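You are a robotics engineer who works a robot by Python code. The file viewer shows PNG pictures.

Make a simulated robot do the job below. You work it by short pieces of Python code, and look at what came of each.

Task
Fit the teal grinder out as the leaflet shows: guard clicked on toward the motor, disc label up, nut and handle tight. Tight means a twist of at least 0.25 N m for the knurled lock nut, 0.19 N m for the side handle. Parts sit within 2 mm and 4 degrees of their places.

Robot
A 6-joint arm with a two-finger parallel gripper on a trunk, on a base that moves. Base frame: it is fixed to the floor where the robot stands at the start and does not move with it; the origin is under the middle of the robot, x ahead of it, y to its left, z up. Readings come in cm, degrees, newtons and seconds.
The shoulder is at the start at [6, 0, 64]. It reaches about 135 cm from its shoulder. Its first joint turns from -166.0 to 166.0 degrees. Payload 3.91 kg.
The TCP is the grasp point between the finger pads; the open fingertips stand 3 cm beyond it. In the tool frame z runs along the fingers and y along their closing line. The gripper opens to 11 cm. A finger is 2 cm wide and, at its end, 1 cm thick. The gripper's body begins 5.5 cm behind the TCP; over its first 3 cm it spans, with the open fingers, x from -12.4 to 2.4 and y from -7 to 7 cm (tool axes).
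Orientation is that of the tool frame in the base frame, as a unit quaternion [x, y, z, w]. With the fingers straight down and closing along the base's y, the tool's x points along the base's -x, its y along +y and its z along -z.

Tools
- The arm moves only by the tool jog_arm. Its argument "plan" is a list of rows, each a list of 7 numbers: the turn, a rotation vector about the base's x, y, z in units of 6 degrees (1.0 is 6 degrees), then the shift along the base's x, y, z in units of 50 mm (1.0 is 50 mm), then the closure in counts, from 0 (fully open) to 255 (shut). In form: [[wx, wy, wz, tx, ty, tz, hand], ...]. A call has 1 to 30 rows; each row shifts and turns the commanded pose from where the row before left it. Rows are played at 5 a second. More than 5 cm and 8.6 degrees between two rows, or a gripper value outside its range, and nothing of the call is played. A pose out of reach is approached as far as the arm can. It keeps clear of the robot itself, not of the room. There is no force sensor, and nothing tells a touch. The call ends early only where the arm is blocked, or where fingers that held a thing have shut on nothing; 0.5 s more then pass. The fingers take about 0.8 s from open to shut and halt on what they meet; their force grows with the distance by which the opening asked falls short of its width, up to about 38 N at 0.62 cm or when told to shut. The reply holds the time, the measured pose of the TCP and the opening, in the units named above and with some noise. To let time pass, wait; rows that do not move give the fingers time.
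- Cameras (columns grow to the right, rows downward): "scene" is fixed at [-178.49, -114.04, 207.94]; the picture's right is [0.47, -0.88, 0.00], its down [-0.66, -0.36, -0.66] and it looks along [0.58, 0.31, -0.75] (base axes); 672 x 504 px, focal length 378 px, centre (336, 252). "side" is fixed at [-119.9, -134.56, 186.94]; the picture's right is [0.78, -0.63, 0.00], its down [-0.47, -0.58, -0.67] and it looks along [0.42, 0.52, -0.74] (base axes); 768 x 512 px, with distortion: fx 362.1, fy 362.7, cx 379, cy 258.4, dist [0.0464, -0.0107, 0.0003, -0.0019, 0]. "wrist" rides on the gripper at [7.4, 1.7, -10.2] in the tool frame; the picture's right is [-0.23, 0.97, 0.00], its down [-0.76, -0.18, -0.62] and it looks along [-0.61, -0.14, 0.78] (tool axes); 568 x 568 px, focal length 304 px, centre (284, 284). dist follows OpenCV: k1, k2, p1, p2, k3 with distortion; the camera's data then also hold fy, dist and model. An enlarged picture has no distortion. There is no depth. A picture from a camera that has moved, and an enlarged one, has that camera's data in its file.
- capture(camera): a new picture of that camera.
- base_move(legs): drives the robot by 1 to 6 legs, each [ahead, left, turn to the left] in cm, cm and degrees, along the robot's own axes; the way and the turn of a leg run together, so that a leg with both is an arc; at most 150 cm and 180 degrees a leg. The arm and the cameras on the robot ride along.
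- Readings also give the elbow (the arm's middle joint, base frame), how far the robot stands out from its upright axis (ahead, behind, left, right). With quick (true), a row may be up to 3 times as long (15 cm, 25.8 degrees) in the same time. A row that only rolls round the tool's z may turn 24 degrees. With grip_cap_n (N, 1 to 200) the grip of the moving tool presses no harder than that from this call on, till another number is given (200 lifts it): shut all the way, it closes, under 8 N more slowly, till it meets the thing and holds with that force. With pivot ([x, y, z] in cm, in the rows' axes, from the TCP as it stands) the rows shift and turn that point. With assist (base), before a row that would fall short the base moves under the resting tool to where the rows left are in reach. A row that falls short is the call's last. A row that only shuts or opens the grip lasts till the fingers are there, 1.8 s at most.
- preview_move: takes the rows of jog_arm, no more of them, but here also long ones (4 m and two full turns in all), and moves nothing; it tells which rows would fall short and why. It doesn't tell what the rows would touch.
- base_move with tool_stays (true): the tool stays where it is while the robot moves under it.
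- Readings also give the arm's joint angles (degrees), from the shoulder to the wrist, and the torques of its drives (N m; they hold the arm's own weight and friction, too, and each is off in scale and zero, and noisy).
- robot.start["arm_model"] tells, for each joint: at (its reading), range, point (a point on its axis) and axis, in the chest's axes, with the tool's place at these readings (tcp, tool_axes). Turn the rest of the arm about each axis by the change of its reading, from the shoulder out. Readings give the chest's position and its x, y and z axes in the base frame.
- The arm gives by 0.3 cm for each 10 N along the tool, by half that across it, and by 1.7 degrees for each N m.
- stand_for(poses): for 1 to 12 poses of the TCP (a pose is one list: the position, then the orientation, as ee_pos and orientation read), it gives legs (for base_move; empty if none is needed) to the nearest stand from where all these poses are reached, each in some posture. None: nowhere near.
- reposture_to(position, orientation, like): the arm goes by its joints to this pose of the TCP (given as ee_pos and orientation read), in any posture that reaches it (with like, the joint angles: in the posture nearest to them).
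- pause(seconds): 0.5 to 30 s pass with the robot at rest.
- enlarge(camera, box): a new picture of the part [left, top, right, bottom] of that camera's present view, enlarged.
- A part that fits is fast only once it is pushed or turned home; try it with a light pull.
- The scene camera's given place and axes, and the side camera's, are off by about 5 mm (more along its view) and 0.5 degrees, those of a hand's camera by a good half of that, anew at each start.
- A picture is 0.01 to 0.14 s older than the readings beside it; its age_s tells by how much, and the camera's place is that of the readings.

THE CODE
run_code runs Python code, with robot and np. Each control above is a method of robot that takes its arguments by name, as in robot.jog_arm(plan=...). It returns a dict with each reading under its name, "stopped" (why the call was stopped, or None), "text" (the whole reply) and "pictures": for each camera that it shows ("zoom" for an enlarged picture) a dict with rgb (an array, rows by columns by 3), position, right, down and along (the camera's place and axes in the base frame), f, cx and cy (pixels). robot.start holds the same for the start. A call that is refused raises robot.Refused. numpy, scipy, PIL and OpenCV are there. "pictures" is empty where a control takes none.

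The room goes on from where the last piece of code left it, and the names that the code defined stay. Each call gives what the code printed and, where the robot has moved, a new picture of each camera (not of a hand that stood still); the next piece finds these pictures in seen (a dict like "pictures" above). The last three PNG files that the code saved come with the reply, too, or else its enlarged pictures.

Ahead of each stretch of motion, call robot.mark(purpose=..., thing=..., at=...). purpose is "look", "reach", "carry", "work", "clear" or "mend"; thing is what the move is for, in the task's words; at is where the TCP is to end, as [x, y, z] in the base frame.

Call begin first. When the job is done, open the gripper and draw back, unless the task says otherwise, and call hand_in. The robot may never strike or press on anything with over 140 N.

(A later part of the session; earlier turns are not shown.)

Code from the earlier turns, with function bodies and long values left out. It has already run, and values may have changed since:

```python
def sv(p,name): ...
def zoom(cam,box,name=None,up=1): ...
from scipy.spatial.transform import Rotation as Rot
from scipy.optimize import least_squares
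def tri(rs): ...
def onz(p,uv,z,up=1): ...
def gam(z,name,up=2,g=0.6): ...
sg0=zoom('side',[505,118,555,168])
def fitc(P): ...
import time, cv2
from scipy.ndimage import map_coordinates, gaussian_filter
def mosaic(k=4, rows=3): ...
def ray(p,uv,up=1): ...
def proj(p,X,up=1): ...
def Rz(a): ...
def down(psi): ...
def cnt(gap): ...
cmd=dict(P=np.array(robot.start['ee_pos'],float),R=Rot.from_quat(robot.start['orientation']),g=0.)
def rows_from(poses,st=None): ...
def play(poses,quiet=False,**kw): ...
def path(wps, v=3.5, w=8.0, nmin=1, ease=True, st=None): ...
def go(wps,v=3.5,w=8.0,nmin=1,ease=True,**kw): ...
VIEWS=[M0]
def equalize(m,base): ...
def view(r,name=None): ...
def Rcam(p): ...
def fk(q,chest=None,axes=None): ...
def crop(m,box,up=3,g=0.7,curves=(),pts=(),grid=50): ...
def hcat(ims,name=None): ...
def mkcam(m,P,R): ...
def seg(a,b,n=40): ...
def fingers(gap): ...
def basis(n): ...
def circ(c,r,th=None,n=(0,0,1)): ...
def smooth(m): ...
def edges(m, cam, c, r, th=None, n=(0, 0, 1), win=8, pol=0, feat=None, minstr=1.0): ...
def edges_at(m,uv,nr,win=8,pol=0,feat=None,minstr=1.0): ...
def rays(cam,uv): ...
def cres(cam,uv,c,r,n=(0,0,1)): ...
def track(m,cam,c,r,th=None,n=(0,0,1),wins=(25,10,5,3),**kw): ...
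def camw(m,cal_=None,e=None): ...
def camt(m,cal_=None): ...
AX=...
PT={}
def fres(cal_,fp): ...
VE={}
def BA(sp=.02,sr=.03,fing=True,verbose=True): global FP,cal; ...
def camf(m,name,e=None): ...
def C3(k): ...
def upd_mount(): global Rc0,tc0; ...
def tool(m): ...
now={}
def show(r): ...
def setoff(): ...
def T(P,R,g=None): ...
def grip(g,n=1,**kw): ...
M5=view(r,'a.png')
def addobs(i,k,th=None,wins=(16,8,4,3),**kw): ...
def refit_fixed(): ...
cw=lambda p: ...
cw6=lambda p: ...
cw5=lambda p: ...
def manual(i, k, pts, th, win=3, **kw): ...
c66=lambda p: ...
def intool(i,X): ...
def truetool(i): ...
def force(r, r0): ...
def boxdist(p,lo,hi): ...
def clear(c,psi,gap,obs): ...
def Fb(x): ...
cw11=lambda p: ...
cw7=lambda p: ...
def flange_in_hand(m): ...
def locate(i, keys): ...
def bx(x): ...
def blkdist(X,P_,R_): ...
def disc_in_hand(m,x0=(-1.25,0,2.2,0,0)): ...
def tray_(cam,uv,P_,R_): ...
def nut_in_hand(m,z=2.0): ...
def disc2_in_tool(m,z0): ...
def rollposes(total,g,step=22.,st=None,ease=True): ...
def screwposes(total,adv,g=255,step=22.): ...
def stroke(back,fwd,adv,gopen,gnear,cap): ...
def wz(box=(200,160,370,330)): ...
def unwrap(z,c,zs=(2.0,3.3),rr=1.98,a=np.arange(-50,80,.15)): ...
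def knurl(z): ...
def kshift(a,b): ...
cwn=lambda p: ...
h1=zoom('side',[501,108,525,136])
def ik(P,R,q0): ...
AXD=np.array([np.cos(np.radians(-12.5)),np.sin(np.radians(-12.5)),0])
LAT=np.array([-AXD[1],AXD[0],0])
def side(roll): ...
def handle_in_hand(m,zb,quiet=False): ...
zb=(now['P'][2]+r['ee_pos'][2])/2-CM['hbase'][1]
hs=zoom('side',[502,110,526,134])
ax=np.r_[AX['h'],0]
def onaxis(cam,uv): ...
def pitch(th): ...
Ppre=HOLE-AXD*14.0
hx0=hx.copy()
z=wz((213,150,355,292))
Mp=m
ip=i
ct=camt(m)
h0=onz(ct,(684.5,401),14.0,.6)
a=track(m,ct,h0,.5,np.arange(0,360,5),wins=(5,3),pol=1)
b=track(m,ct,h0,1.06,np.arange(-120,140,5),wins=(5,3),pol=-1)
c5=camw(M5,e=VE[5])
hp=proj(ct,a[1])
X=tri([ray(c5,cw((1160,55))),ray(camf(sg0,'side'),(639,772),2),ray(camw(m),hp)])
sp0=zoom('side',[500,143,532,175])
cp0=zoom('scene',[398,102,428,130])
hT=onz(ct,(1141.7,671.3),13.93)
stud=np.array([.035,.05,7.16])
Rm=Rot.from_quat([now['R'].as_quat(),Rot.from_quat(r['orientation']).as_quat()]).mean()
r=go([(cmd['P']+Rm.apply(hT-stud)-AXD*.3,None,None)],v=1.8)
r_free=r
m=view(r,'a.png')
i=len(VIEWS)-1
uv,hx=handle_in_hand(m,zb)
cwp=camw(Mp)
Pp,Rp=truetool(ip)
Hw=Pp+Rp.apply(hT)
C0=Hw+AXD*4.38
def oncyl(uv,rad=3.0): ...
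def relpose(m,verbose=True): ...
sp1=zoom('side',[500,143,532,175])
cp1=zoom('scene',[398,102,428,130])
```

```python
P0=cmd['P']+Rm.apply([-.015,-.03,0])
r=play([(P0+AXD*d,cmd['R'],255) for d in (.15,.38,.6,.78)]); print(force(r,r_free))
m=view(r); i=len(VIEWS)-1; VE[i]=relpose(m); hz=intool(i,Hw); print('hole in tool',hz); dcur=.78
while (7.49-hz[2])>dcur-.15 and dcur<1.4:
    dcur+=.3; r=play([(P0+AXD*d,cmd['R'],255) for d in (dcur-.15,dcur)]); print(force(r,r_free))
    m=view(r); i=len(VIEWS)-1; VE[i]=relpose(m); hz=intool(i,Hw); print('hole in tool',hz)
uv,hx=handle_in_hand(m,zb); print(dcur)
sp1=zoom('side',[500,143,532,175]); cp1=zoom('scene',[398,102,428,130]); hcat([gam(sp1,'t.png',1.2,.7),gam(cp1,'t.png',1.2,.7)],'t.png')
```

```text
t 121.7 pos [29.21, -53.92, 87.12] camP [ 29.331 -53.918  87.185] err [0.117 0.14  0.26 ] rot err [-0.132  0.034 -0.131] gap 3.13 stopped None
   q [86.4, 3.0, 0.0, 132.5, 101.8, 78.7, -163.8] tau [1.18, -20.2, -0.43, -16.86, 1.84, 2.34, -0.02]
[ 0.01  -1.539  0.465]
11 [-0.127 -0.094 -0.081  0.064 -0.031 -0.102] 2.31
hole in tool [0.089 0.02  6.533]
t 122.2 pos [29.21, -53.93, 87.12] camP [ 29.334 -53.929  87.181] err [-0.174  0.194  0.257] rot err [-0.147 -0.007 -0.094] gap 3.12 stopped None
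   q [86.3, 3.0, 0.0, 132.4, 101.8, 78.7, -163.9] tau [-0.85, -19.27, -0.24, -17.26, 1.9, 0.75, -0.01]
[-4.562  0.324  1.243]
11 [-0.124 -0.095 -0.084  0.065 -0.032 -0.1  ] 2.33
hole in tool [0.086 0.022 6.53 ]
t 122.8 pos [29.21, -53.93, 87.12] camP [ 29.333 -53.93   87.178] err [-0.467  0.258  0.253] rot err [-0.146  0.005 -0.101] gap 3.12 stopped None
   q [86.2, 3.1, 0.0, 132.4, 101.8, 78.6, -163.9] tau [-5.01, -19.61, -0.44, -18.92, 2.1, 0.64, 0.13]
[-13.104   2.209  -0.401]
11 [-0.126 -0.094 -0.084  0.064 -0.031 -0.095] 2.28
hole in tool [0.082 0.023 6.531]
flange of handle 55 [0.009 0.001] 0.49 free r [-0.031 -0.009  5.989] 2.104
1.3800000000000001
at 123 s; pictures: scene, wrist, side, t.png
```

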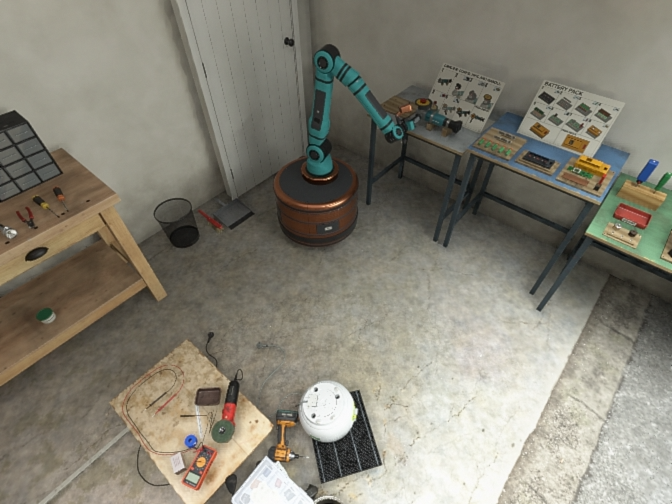

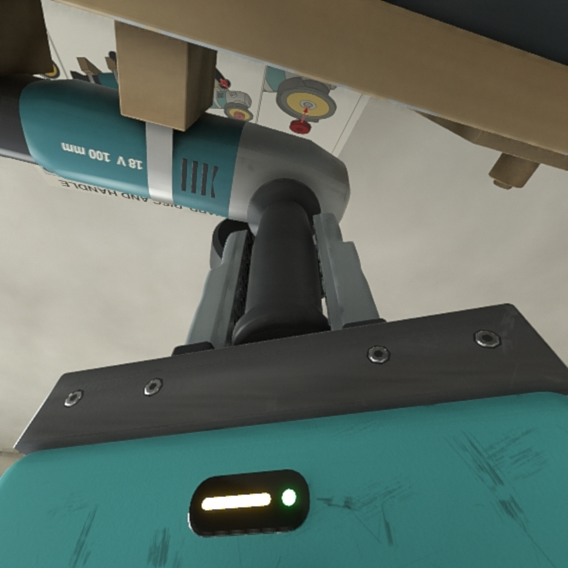

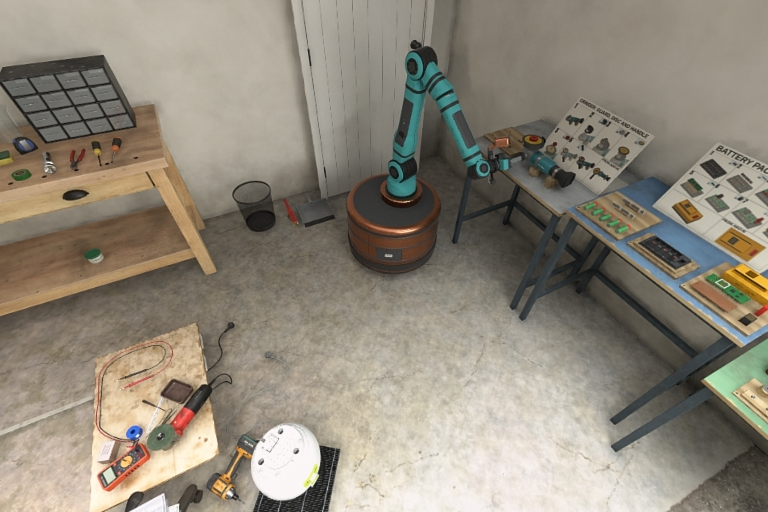

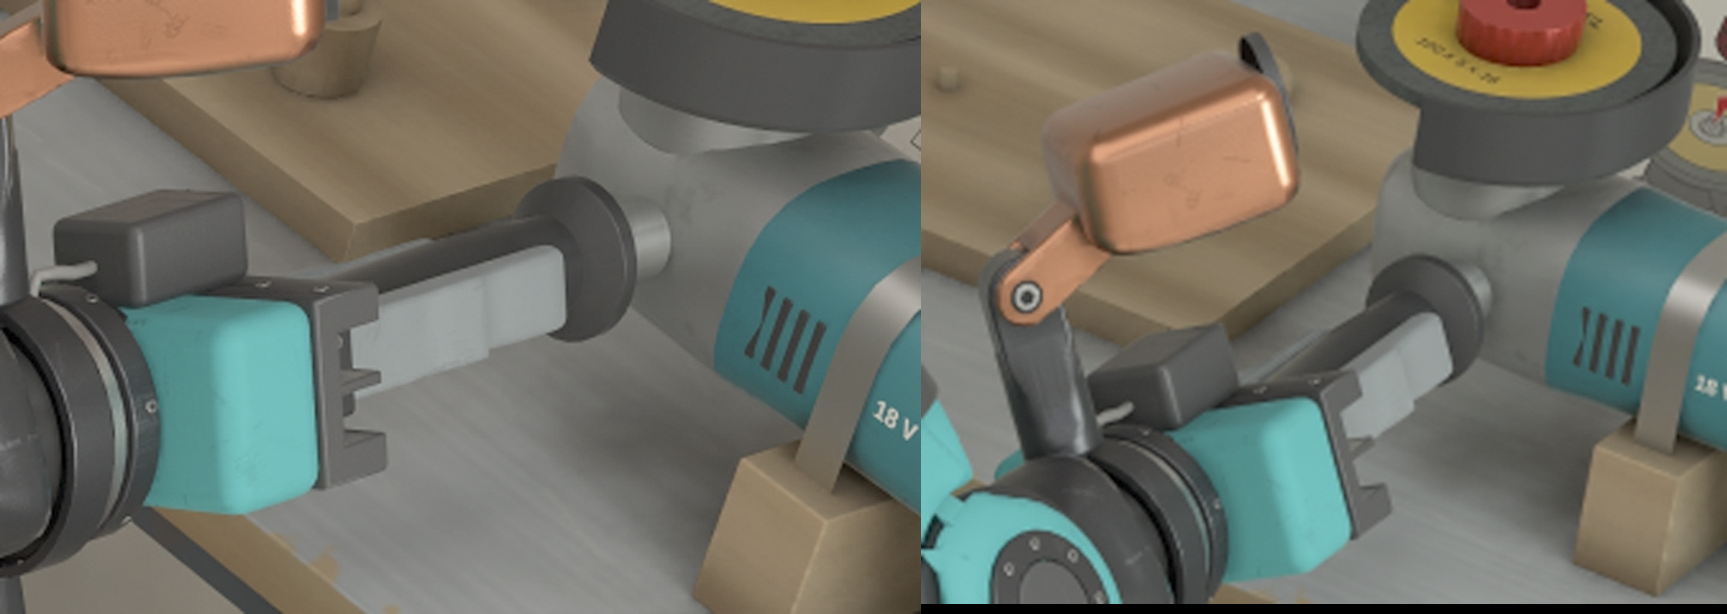

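```python
robot.mark(purpose='work',thing='side handle',at=[round(float(v),2) for v in Hw-AXD*6.05])
ps=screwposes(328,-.08); print(robot.preview_move(plan=rows_from(ps))['text'])
def flange_side(z):
    # the handle flange's place along the hole's axis, from its outline in the side view
    cam=camf(z,'side'); best=None; Hs=onplane
    uv=track(z,cam,Hs-AXD*.6,2.1,np.r_[np.arange(-25,20,3),np.arange(120,165,3)]*SG,n=AXD,wins=(10,4,3),pol=1)[0]
    return uv
r=play(ps); print(force(r,r_free)); print('along',(np.array(r['ee_pos'])-Hw)@AXD,(now['P']-Hw)@AXD)
z=wz((213,150,355,292)); uv,hx=handle_in_hand(z,zb)
SP_=[sp1,zoom('side',[500,143,532,175])]
def edge_x(z):
    a=z['rgb'].astype(float).mean(2); o=[]
    for y in range(186,206):
        g=np.diff(gaussian_filter(a[y,505:560],.8)); k=np.argmax(g[:45]>6); k=k+np.argmax(g[k:k+4]); w=g[k-1:k+2]; o.append(505+k+(w@[-1,0,1])/w.sum())
    return np.median(o)
sc=(proj(camf(sp1,'side'),Hw)-proj(camf(sp1,'side'),Hw-AXD)); print(sc,[edge_x(z) for z in SP_])
hcat([crop(z,(400,110,620,310),4) for z in SP_],'t.png')
```

```text
every row is in reach
t 126.5 pos [29.42, -53.87, 87.1] camP [ 29.428 -53.9    87.066] err [-0.294  0.27   0.141] rot err [-0.403  0.08  -0.089] gap 3.12 stopped None
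   q [86.2, 3.1, 0.0, 132.4, 101.9, 78.6, 164.0] tau [-1.99, -20.4, -0.5, -20.17, 2.79, 0.78, 0.21]
[-8.08   3.573 -2.262]
along -6.460487968785934 -6.4460152425926704
flange of handle 55 [ 0.019 -0.002] 0.5 free r [-0.022 -0.012  5.989] 2.105
[25.267 -7.886] [np.float64(526.0294857728421), np.float64(530.0736872838929)]
at 127 s; pictures: scene, wrist, side, t.png
```

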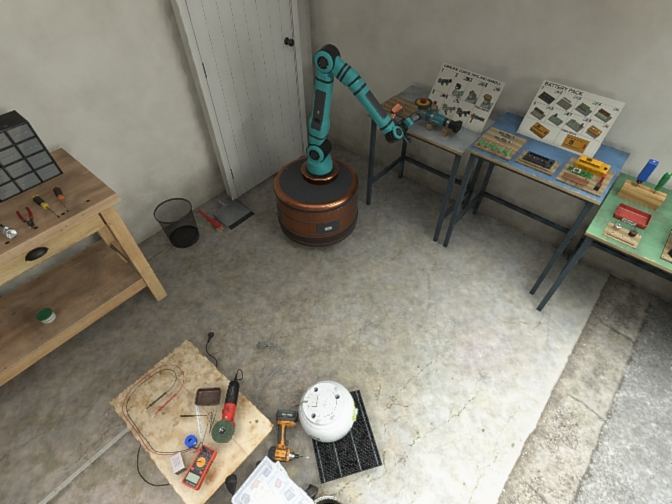

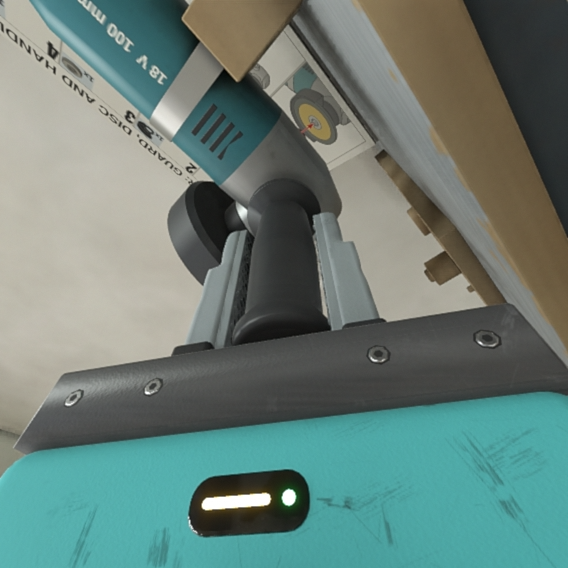

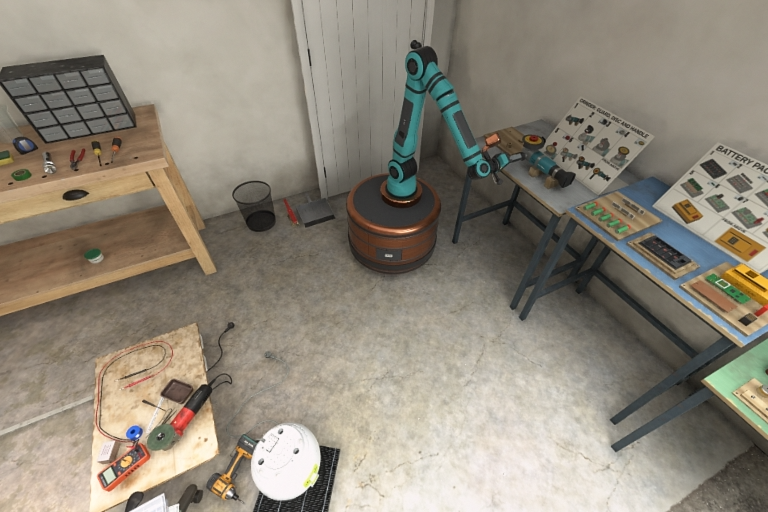

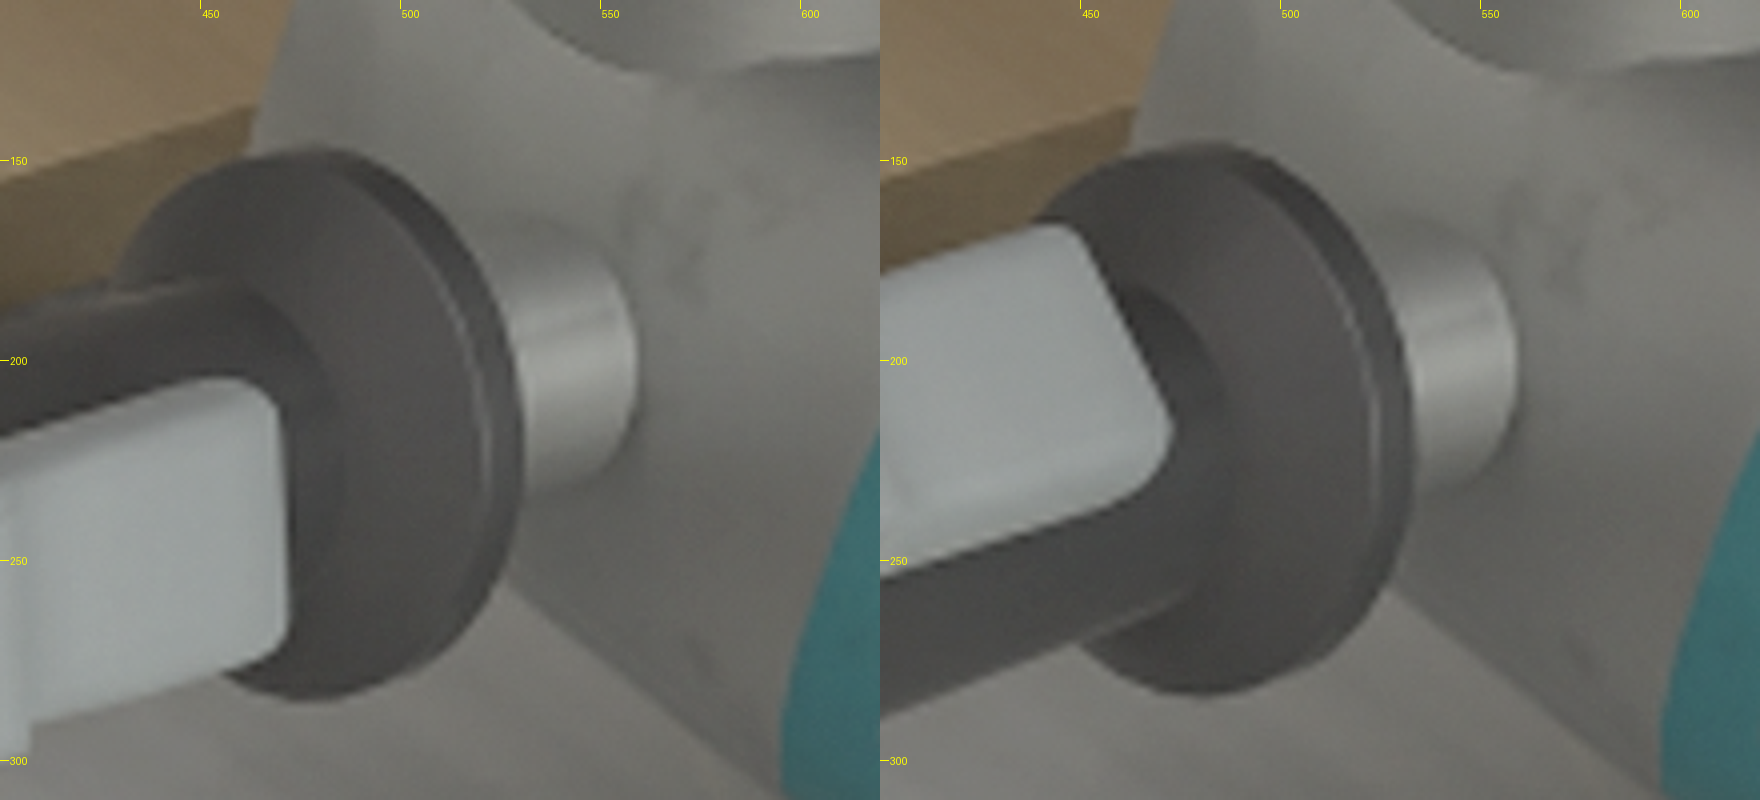

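```python
cs_=camf(sp0,'side'); Hs=Hw.copy(); o,d=ray(camf(sg0,'side'),(639,772),2); Hs=o+d*(((Hw-o)@AXD)/(d@AXD))
def gap_side(z):
    cam=camf(z,'side'); th=np.arange(0,360,3); uvm=proj(cam,circ(Hs-AXD*.3,2.1,th,AXD)); th=th[uvm[:,0]>proj(cam,Hs-AXD*.3)[0]+8]; g=.3
    for w in (9,3):
        uv=edges(z,cam,Hs-AXD*g,2.1,th,AXD,win=w,pol=1); s=least_squares(lambda x:cres(cam,uv,Hs-AXD*x[0],2.1,AXD),[g],loss='soft_l1'); g=s.x[0]
    return round(float(g),3)
print([gap_side(z) for z in SP_])
P0=cmd['P'].copy()
r=play([(P0-AXD*d,cmd['R'],255) for d in (.25,.5)]); print(force(r,r_free))
SP_.append(zoom('side',[500,143,532,175])); print(gap_side(SP_[-1]))
crop(SP_[-1],(300,60,700,360),2).save('t.png')
```

```text
[0.26, 0.726]
t 127.2 pos [29.42, -53.87, 87.09] camP [ 29.428 -53.907  87.069] err [0.194 0.155 0.145] rot err [-0.349  0.078 -0.103] gap 3.12 stopped None
   q [86.3, 3.0, 0.0, 132.4, 101.8, 78.7, 164.1] tau [5.72, -21.32, -0.01, -17.96, 2.51, 0.72, 0.13]
[ 8.118 -0.769 -1.666]
0.727
at 127 s; pictures: scene, wrist, side, t.png
```

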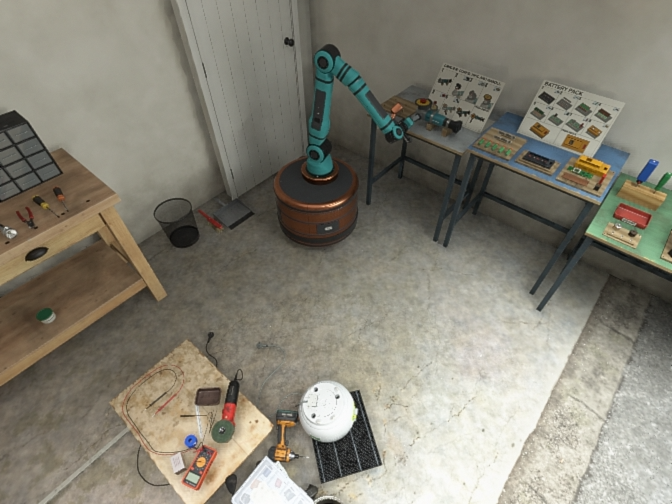

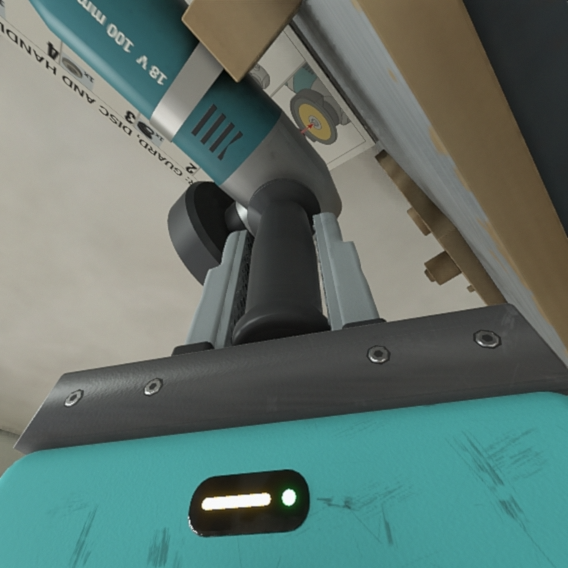

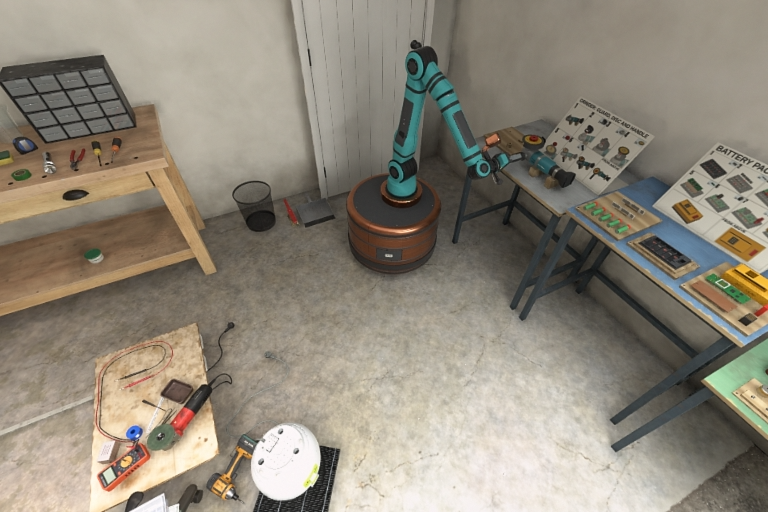

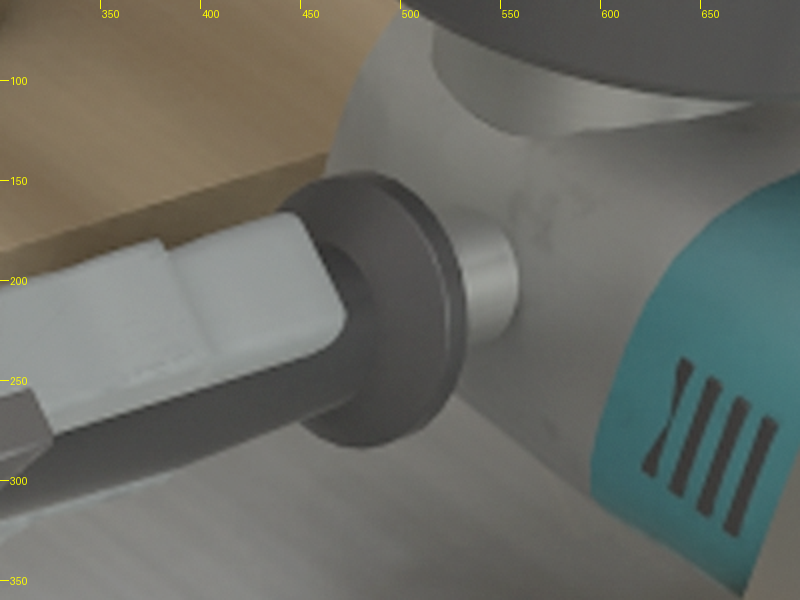

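```python
a=track(sp0,cs_,Hs,.42,np.arange(0,360,8),n=AXD,wins=(5,3),pol=1); print('hole inner',a[1]-Hs,a[2:])
def gap_side(z,g=.3,ret=False):
    cam=camf(z,'side'); th=np.arange(0,360,3); uvm=proj(cam,circ(Hs-AXD*g,2.1,th,AXD)); cen=proj(cam,Hs-AXD*g); th=th[(uvm-cen)@sc/np.linalg.norm(sc)>4]
    best=max(np.arange(-.2,.7,.02),key=lambda g:np.mean(np.minimum(12,map_coordinates(smooth(z).mean(2),(proj(cam,circ(Hs-AXD*g,2.17,th,AXD))-.5).T[::-1],order=1)-map_coordinates(smooth(z).mean(2),(proj(cam,circ(Hs-AXD*g,2.03,th,AXD))-.5).T[::-1],order=1))))
    uv=edges(z,cam,Hs-AXD*best,2.1,th,AXD,win=3.5,pol=1); s=least_squares(lambda x:cres(cam,uv,Hs-AXD*x[0]+[0,0,x[1]],x[2],AXD),[best,0,2.1],loss='soft_l1')
    return (s.x,uv) if ret else s.x
for z in SP_: print(gap_side(z))
x,uv=gap_side(SP_[-1],ret=True)
hcat([crop(sp0,(400,110,620,310),4,curves=[proj(cs_,circ(Hs,.53,n=AXD)),proj(cs_,circ(Hs,1.05,n=AXD))]),crop(SP_[-1],(400,110,620,310),4,curves=[uv,proj(cs_,circ(Hs,2.1,n=AXD))])],'t.png')
```

```text
hole inner [-0.021 -0.094  0.037] (np.float64(0.42663424102661146), np.float64(0.28019561040700036))
[ 0.552 -0.345  1.844]
[ 0.719 -0.039  2.09 ]
[ 0.738 -0.03   2.102]
at 127 s; pictures: t.png
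```

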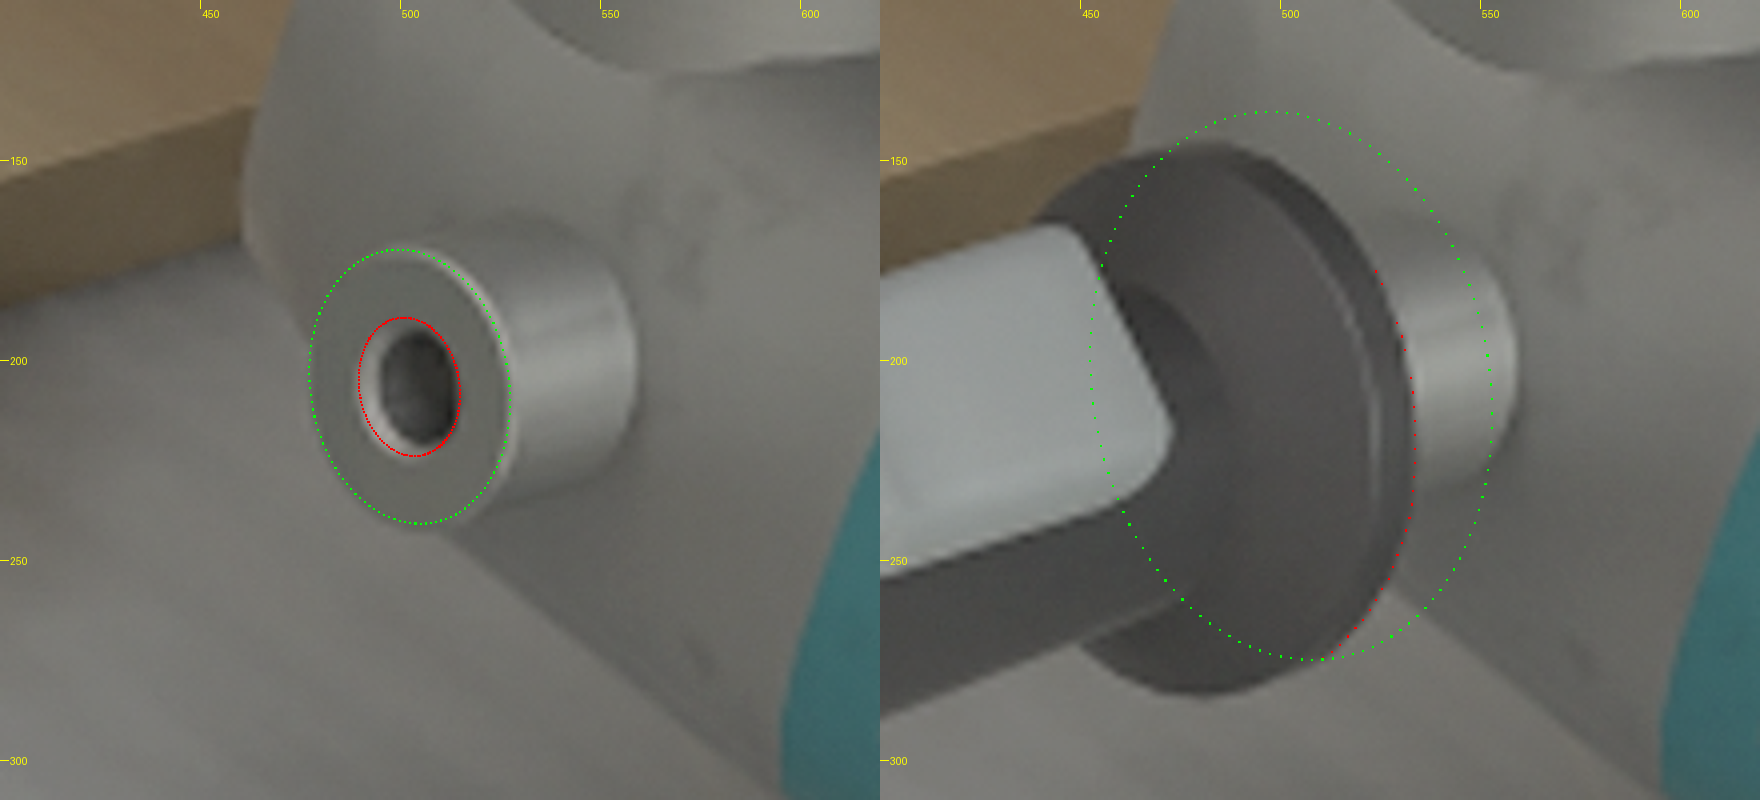

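```python
def gap_side(z):
    cam=camf(z,'side'); th=np.arange(0,360,3); uvm=proj(cam,circ(Hs,2.1,th,AXD)); cen=proj(cam,Hs); th=th[(uvm-cen)@sc/np.linalg.norm(sc)>10]; S_=smooth(z).mean(2)
    smp=lambda g,rr:map_coordinates(S_,(proj(cam,circ(Hs-AXD*g,rr,th,AXD))-.5).T[::-1],order=1)
    best=max(np.arange(-.2,1.1,.02),key=lambda g:np.mean(np.minimum(40,smp(g,2.17)-smp(g,2.03))))
    uv=edges(z,cam,Hs-AXD*best,2.1,th,AXD,win=3.5,pol=1); return round(float(least_squares(lambda x:cres(cam,uv,Hs-AXD*x[0],2.1,AXD),[best],loss='soft_l1').x[0]),3)
print([gap_side(z) for z in SP_])
cam=camf(h1,'side'); az=np.degrees(np.arctan2(*(cam['position']-ax)[1::-1])); uv=edges(h1,cam,[*AX['h'],81.4],2.1,az+np.arange(-70,70,4),win=8,pol=1)
print('rim above tray',least_squares(lambda x:cres(cam,uv,[*AX['h'],x[0]],2.1),[81.4],loss='soft_l1').x[0]-81.227)
def hstroke(shift,fwd=328,adv=.125):
    st=dict(P=cmd['P']+shift,R=cmd['R'],g=cnt(4.6))
    r=play([(st['P'],st['R'],cnt(4.6)),(st['P'],st['R'],cnt(4.6))]+rollposes(-328,cnt(4.6),step=23.5,st=st)); rf=r
    uv,hx=handle_in_hand(wz((213,150,355,292)),zb); z=zoom('side',[500,143,532,175]); print('  gap free',gap_side(z))
    if r['stopped'] or np.linalg.norm(hx)>.25: return r,rf,z,False
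    r=play([(cmd['P'],cmd['R'],255)]+screwposes(fwd,adv)); print('  F',force(r,rf))
    z=zoom('side',[500,143,532,175]); SP_.append(z); print('  gap',gap_side(z),'along',(np.array(r['ee_pos'])-Hw)@AXD); handle_in_hand(wz((213,150,355,292)),zb); return r,rf,z,True
r,r_free,z,ok=hstroke(AXD*.24+LAT*.04)
crop(z,(200,40,700,400),2).save('t.png')
```

```text
[0.872, 0.761, 0.764]
rim above tray -0.0027826779316342254
t 131.0 pos [29.39, -54.0, 87.04] camP [ 29.412 -53.939  87.093] err [-0.065  0.137  0.169] rot err [-0.375  0.151  0.024] gap 4.63 stopped None
   q [86.2, 3.1, 0.0, 132.3, 101.7, 78.7, -164.0] tau [-0.58, -19.74, -0.51, -17.12, 1.24, 1.47, 0.11]
flange of handle 55 [0.021 0.045] 0.44 free r [-0.012  0.037  5.989] 2.098
  gap free 0.765
t 135.2 pos [29.5, -53.97, 87.06] camP [ 29.381 -53.951  87.043] err [-0.218  0.151  0.118] rot err [-0.109  0.075  0.051] gap 3.25 stopped None
   q [86.1, 3.1, 0.0, 132.3, 101.8, 78.6, 164.2] tau [2.04, -21.33, -0.14, -18.96, 2.53, 1.56, 0.25]
  F [ 4.364  1.153 -3.232]
  gap 0.646 along -6.3607403268225315
flange of handle 55 [ 0.008 -0.031] 0.43 free r [-0.024 -0.039  5.989] 2.096
at 135 s; pictures: scene, wrist, side, t.png
```

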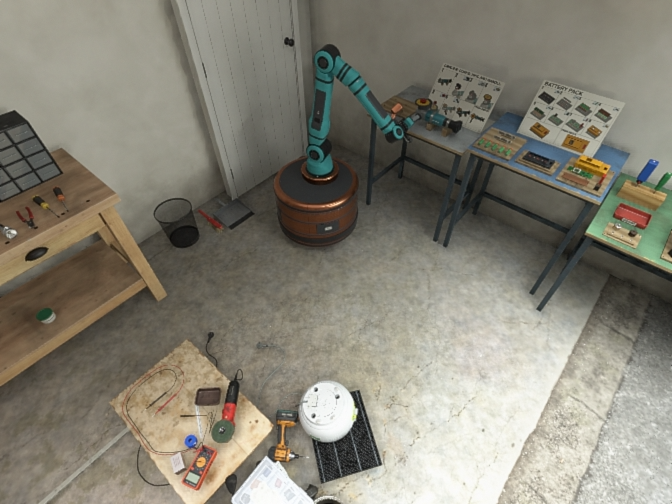

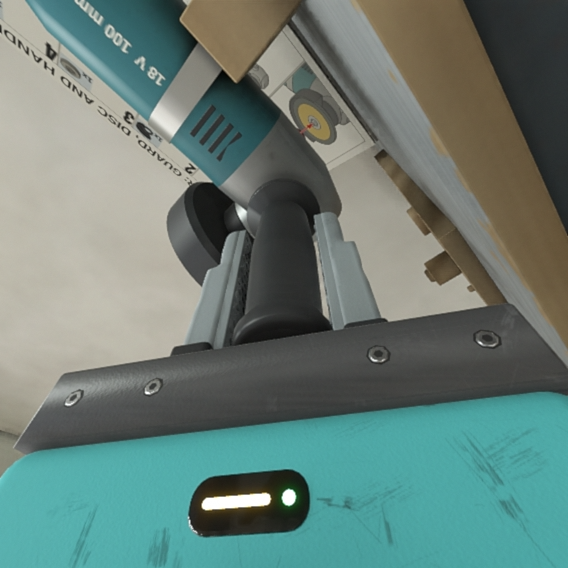

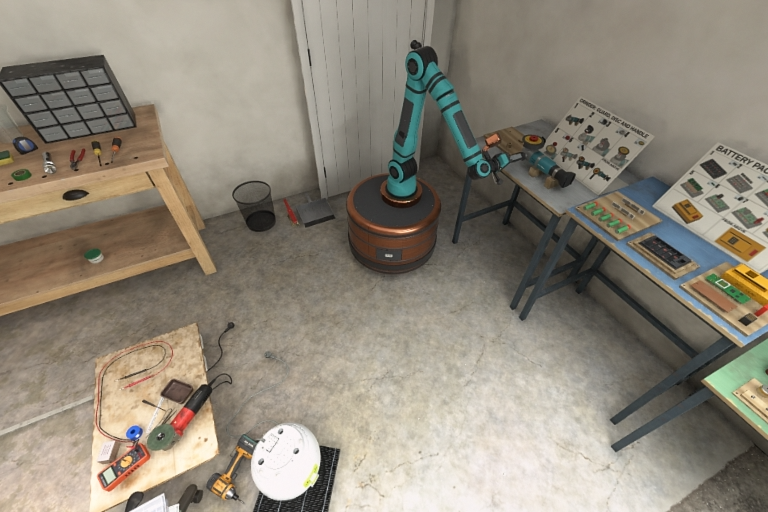

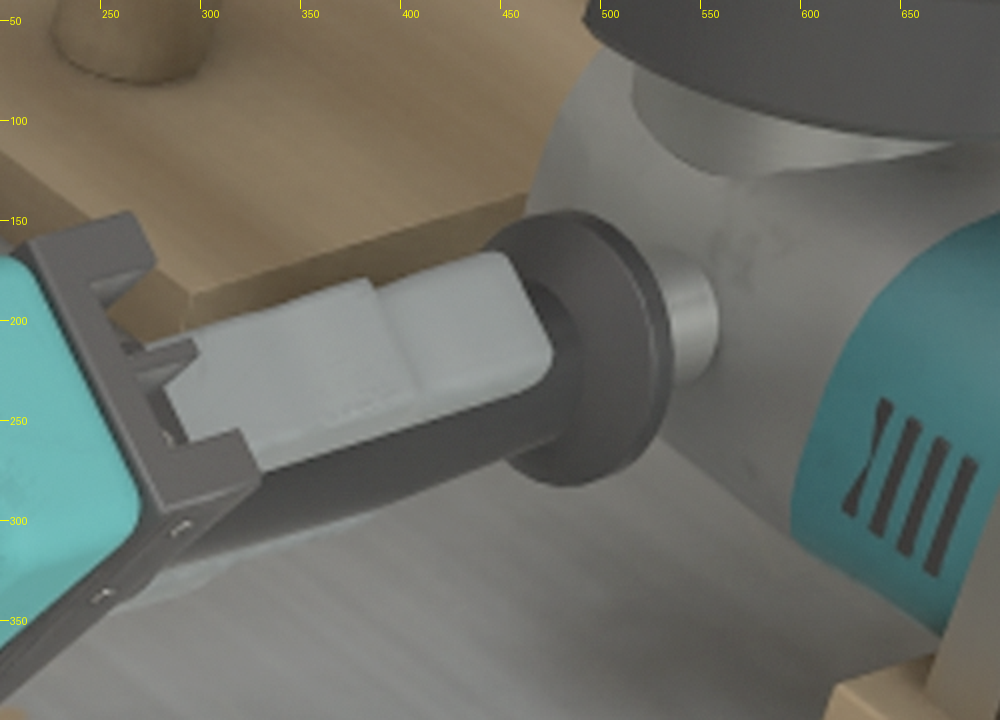

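```python
def hstroke(shift,fwd=328,adv=.115,cap=15):
    st=dict(P=cmd['P']+shift,R=cmd['R'],g=cnt(4.5))
    r=play([(st['P'],st['R'],cnt(4.5)),(st['P'],st['R'],cnt(4.5))]+rollposes(-328,cnt(4.5),step=23.5,st=st)); rf=r
    uv,hx=handle_in_hand(wz((213,150,355,292)),zb); z=None
    if r['stopped'] or np.linalg.norm(hx)>.25: return r,rf,z,False
    r=play([(cmd['P'],cmd['R'],255)]+screwposes(fwd,adv),grip_cap_n=cap); print('  F',force(r,rf))
    z=zoom('side',[500,143,532,175]); SP_.append(z); print('  gap',gap_side(z),'along',(np.array(r['ee_pos'])-Hw)@AXD); return r,rf,z,not r['stopped']
g=gap_side(SP_[-1])
for k in range(5):
    r,r_free,z,ok=hstroke(np.zeros(3))
    if not ok: break
    g2=gap_side(z); adv=g-g2; g=g2
    if adv<.09 or g<.13: break
crop(SP_[-1],(200,40,700,400),2).save('t.png')
```

```text
t 139.4 pos [29.47, -54.13, 87.06] camP [ 29.595 -54.023  86.989] err [-0.004  0.079  0.065] rot err [-0.494  0.022 -0.018] gap 4.51 stopped None
   q [86.1, 3.2, 0.0, 132.3, 101.9, 78.7, -164.2] tau [0.66, -21.04, -0.39, -16.89, 1.44, 1.54, 0.13]
flange of handle 55 [-0.021  0.03 ] 0.57 free r [-0.07   0.018  5.989] 2.112
t 144.4 pos [29.54, -54.01, 87.02] camP [ 29.612 -53.986  86.973] err [-0.1    0.141  0.049] rot err [-0.362 -0.035  0.165] gap 3.31 stopped None
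   q [86.0, 3.1, 0.0, 132.3, 102.0, 78.7, 164.1] tau [0.04, -21.65, -0.68, -18.61, 2.01, 2.04, 0.09]
  F [-2.029  2.013 -2.008]
  gap 0.534 along -6.31303090198021
t 148.5 pos [29.61, -53.95, 86.96] camP [ 29.607 -54.055  87.015] err [-0.104  0.072  0.091] rot err [-0.206 -0.191  0.114] gap 4.49 stopped None
   q [86.0, 3.3, 0.0, 132.3, 102.1, 78.8, -164.2] tau [0.51, -20.83, -1.49, -16.4, 1.35, 1.45, 0.13]
flange of handle 55 [-0.004  0.004] 0.49 free r [-0.042 -0.005  5.989] 2.102
t 153.2 pos [29.83, -54.09, 86.95] camP [ 29.729 -54.045  87.123] err [-0.094  0.107  0.199] rot err [-0.032 -0.168  0.376] gap 3.28 stopped None
   q [85.9, 3.3, 0.0, 132.2, 101.9, 78.9, 164.2] tau [-0.78, -22.1, -0.62, -17.66, 1.62, 1.63, 0.18]
  F [-2.455  0.138 -2.423]
  gap 0.422 along -6.012589890800381
t 157.3 pos [29.86, -53.98, 87.14] camP [ 29.714 -53.999  87.136] err [-0.11   0.153  0.212] rot err [-0.314 -0.309 -0.153] gap 4.45 stopped None
   q [85.7, 3.1, 0.0, 132.4, 102.5, 78.4, -164.1] tau [0.92, -20.55, -0.06, -17.11, 1.24, 1.38, 0.06]
flange of handle 55 [ 0.077 -0.053] 0.66 free r [ 0.018 -0.068  5.989] 2.12
t 162.2 pos [29.89, -54.01, 87.11] camP [ 29.807 -54.083  87.115] err [-0.129  0.094  0.191] rot err [ 0.137 -0.337  0.201] gap 3.26 stopped None
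   q [85.7, 3.2, 0.0, 132.3, 102.3, 78.6, 164.3] tau [0.02, -20.19, -0.68, -14.92, 0.81, 1.0, 0.2]
  F [-0.17  -3.406  2.067]
  gap 0.307 along -5.971327299488232
t 166.4 pos [30.05, -53.96, 87.01] camP [ 29.862 -53.989  87.16 ] err [-0.074  0.187  0.236] rot err [-0.152 -0.127 -0.161] gap 4.49 stopped None
   q [85.6, 3.1, 0.0, 132.4, 102.5, 78.4, -164.0] tau [0.63, -20.18, -0.68, -17.03, 1.44, 1.26, 0.12]
flange of handle 55 [ 0.101 -0.083] 0.55 free r [ 0.055 -0.095  5.989] 2.109
t 171.3 pos [30.07, -54.01, 87.09] camP [ 30.011 -54.049  87.087] err [-0.037  0.152  0.163] rot err [0.058 0.131 0.235] gap 3.29 stopped None
   q [85.5, 3.1, 0.0, 132.2, 102.1, 78.2, 164.4] tau [-0.55, -20.02, 0.07, -16.2, 1.54, 0.87, 0.32]
  F [-1.582 -1.372  0.81 ]
  gap 0.254 along -5.7955940182066445
at 171 s; pictures: scene, wrist, side, t.png
```

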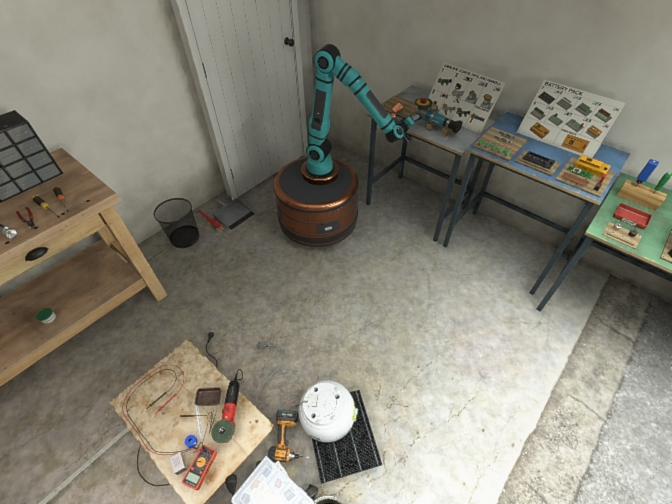

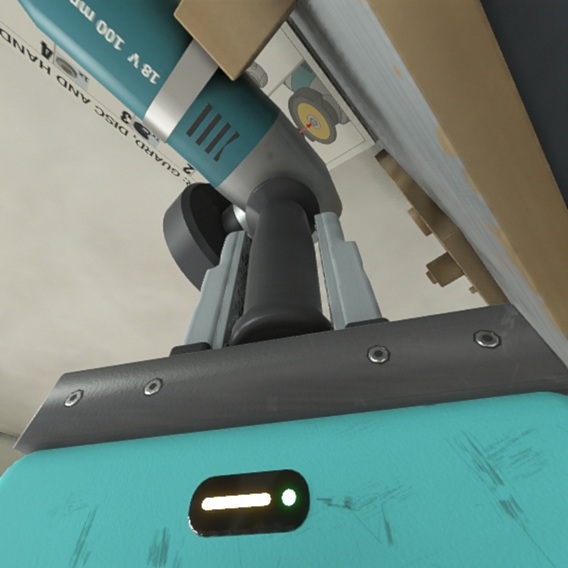

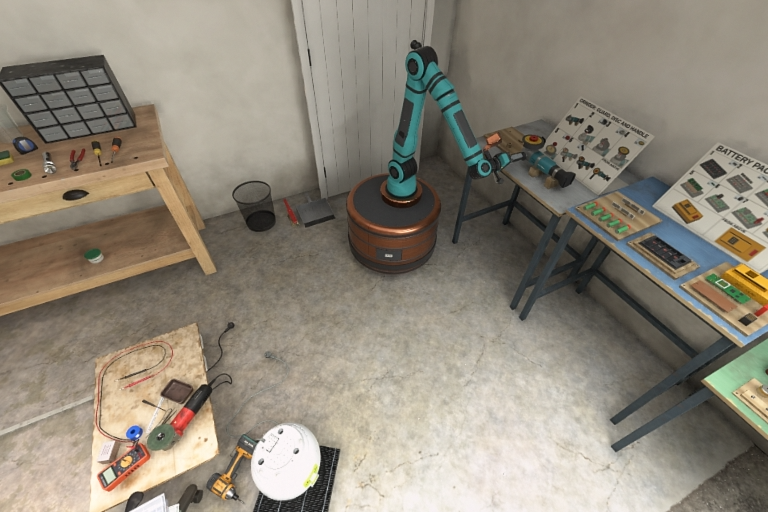

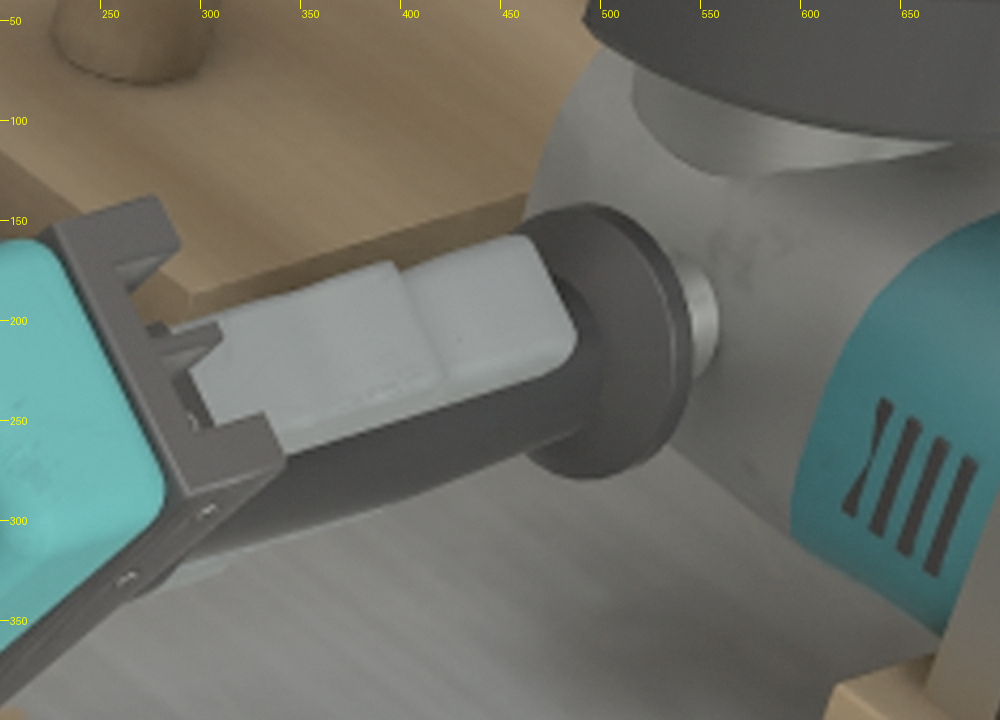

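```python
cam=camf(hs,'side'); uv=edges(hs,cam,[*AX['h'],84.5],2.1,az+np.r_[np.arange(-80,-22,3),np.arange(22,80,3)],win=7,pol=1)
s=least_squares(lambda x:cres(cam,uv,[AX['h'][0]+x[1]*np.sin(np.radians(az)),AX['h'][1]-x[1]*np.cos(np.radians(az)),x[0]],x[2]),[84.5,0,2.1],loss='soft_l1'); print('rim z lifted',s.x,'tray+lift',81.227+3.12)
cam2=camf(h1,'side')
hcat([crop(hs,(280,260,430,380),6,g=.5,curves=[uv]),crop(h1,(275,340,425,460),6,g=.5,curves=[proj(cam2,circ([*AX['h'],81.227],2.1)),proj(cam2,circ([*AX['h'],81.47],2.1))])],'a.png')
hcat([crop(VIEWS[17],(1830,810,2100,1060),3.5),crop(M5,(330,1090,530,1300),4)],'b.png')
```

```text
rim z lifted [84.59   0.046  2.082] tray+lift 84.34700000000001
at 171 s; pictures: a.png, b.png
```

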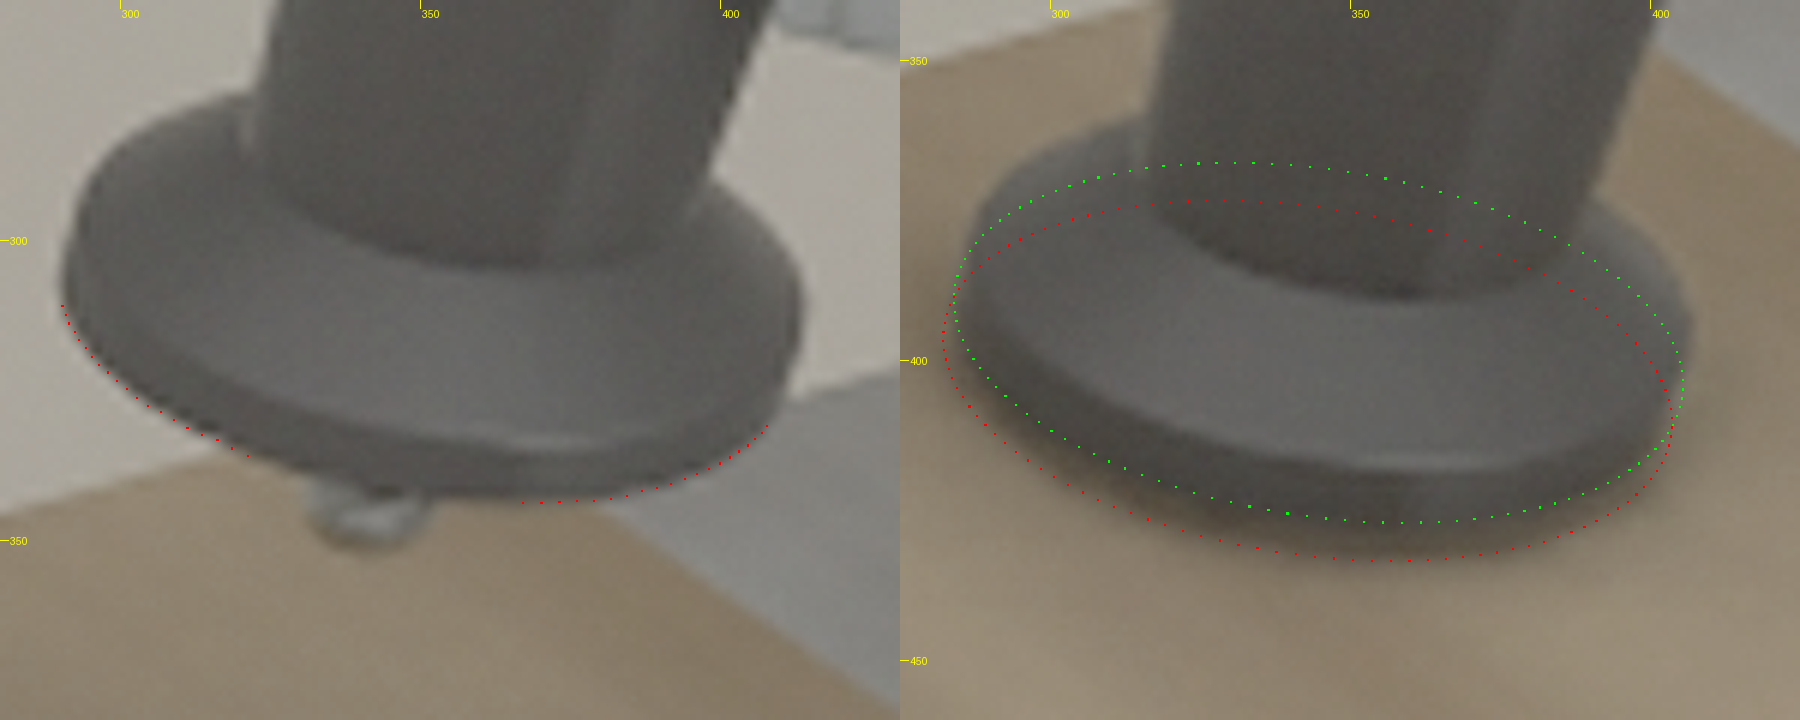

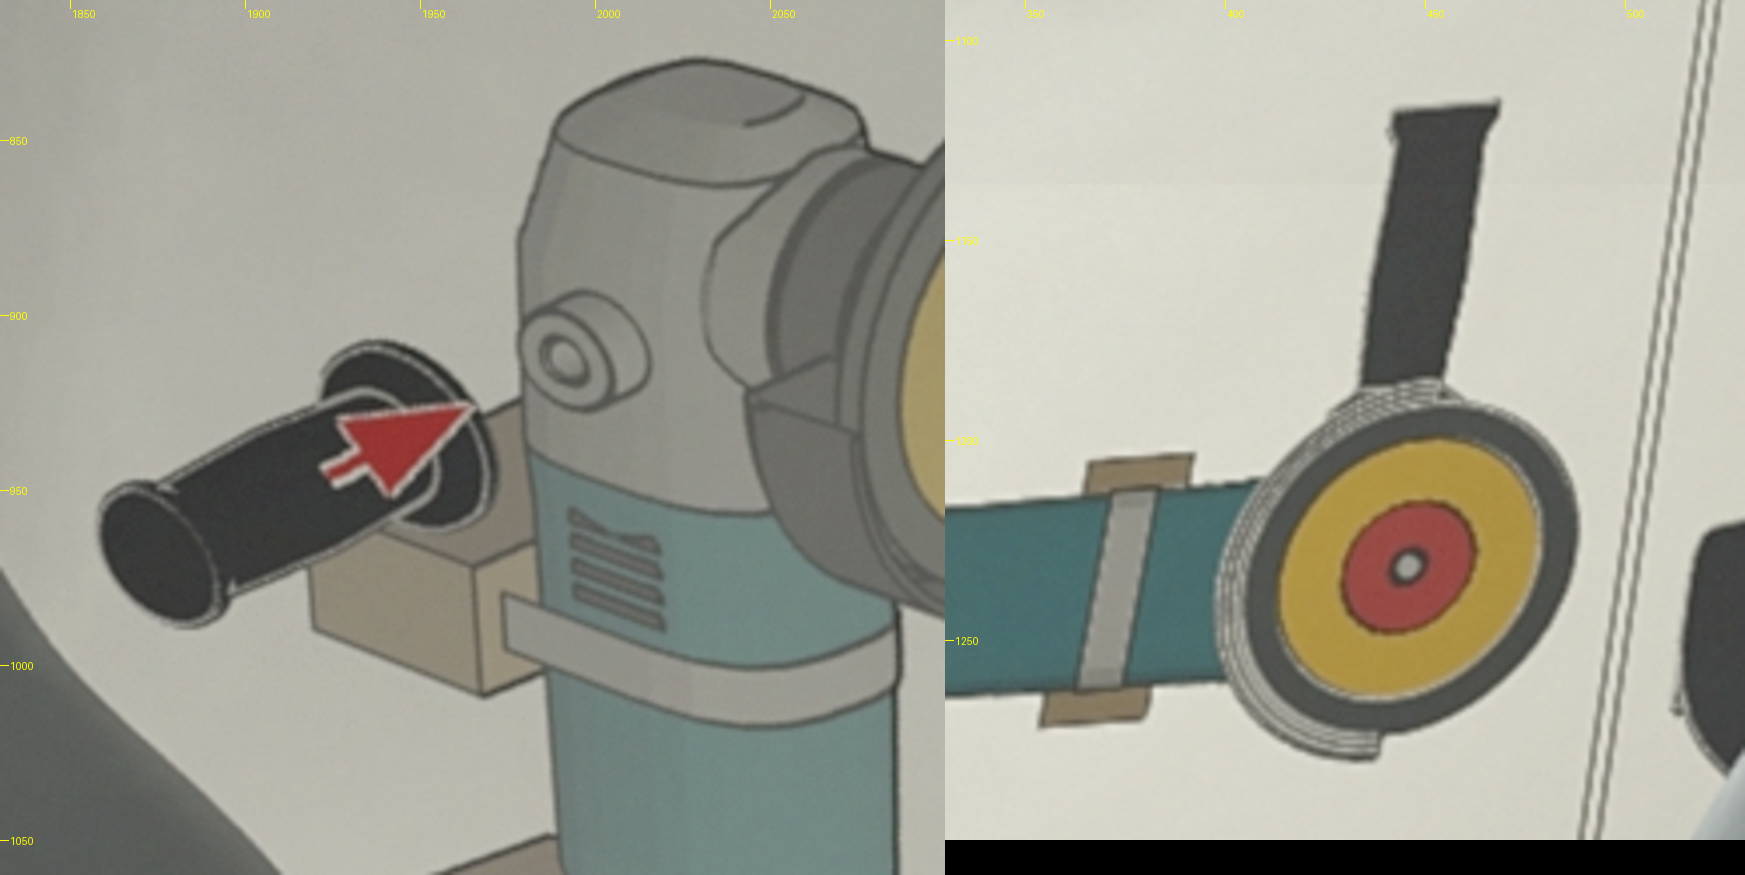

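```python
r=play([(cmd['P'],cmd['R'],255)]*2+[(cmd['P'],cmd['R']*Rz(a),255) for a in (.8,1.8,2.6,3.0)],grip_cap_n=200)
print(gap_side(zoom('side',[500,143,532,175])))
if r['joint torques'][6]<.6:
    r=play([(cmd['P'],cmd['R']*Rz(a),255) for a in (.7,1.4,1.8)])
z=zoom('side',[500,143,532,175]); print(gap_side(z)); crop(z,(200,40,700,400),2).save('t.png')
```

```text
t 172.8 pos [30.07, -54.0, 87.11] camP [ 29.958 -53.986  87.213] err [-0.09   0.216  0.289] rot err [-1.303  0.394  0.235] gap 3.21 stopped None
   q [85.5, 3.1, 0.0, 132.2, 102.0, 78.2, 166.0] tau [-0.27, -18.53, -0.85, -15.14, 1.23, 1.31, 0.58]
0.255
t 173.8 pos [30.07, -54.0, 87.1] camP [ 30.148 -53.991  87.033] err [0.099 0.21  0.108] rot err [-1.072  0.376  0.268] gap 3.22 stopped None
   q [85.5, 3.2, 0.0, 132.2, 102.0, 78.3, 168.0] tau [1.44, -17.52, -0.46, -14.68, 1.49, 0.93, 0.77]
0.255
at 174 s; pictures: scene, wrist, side, t.png
```

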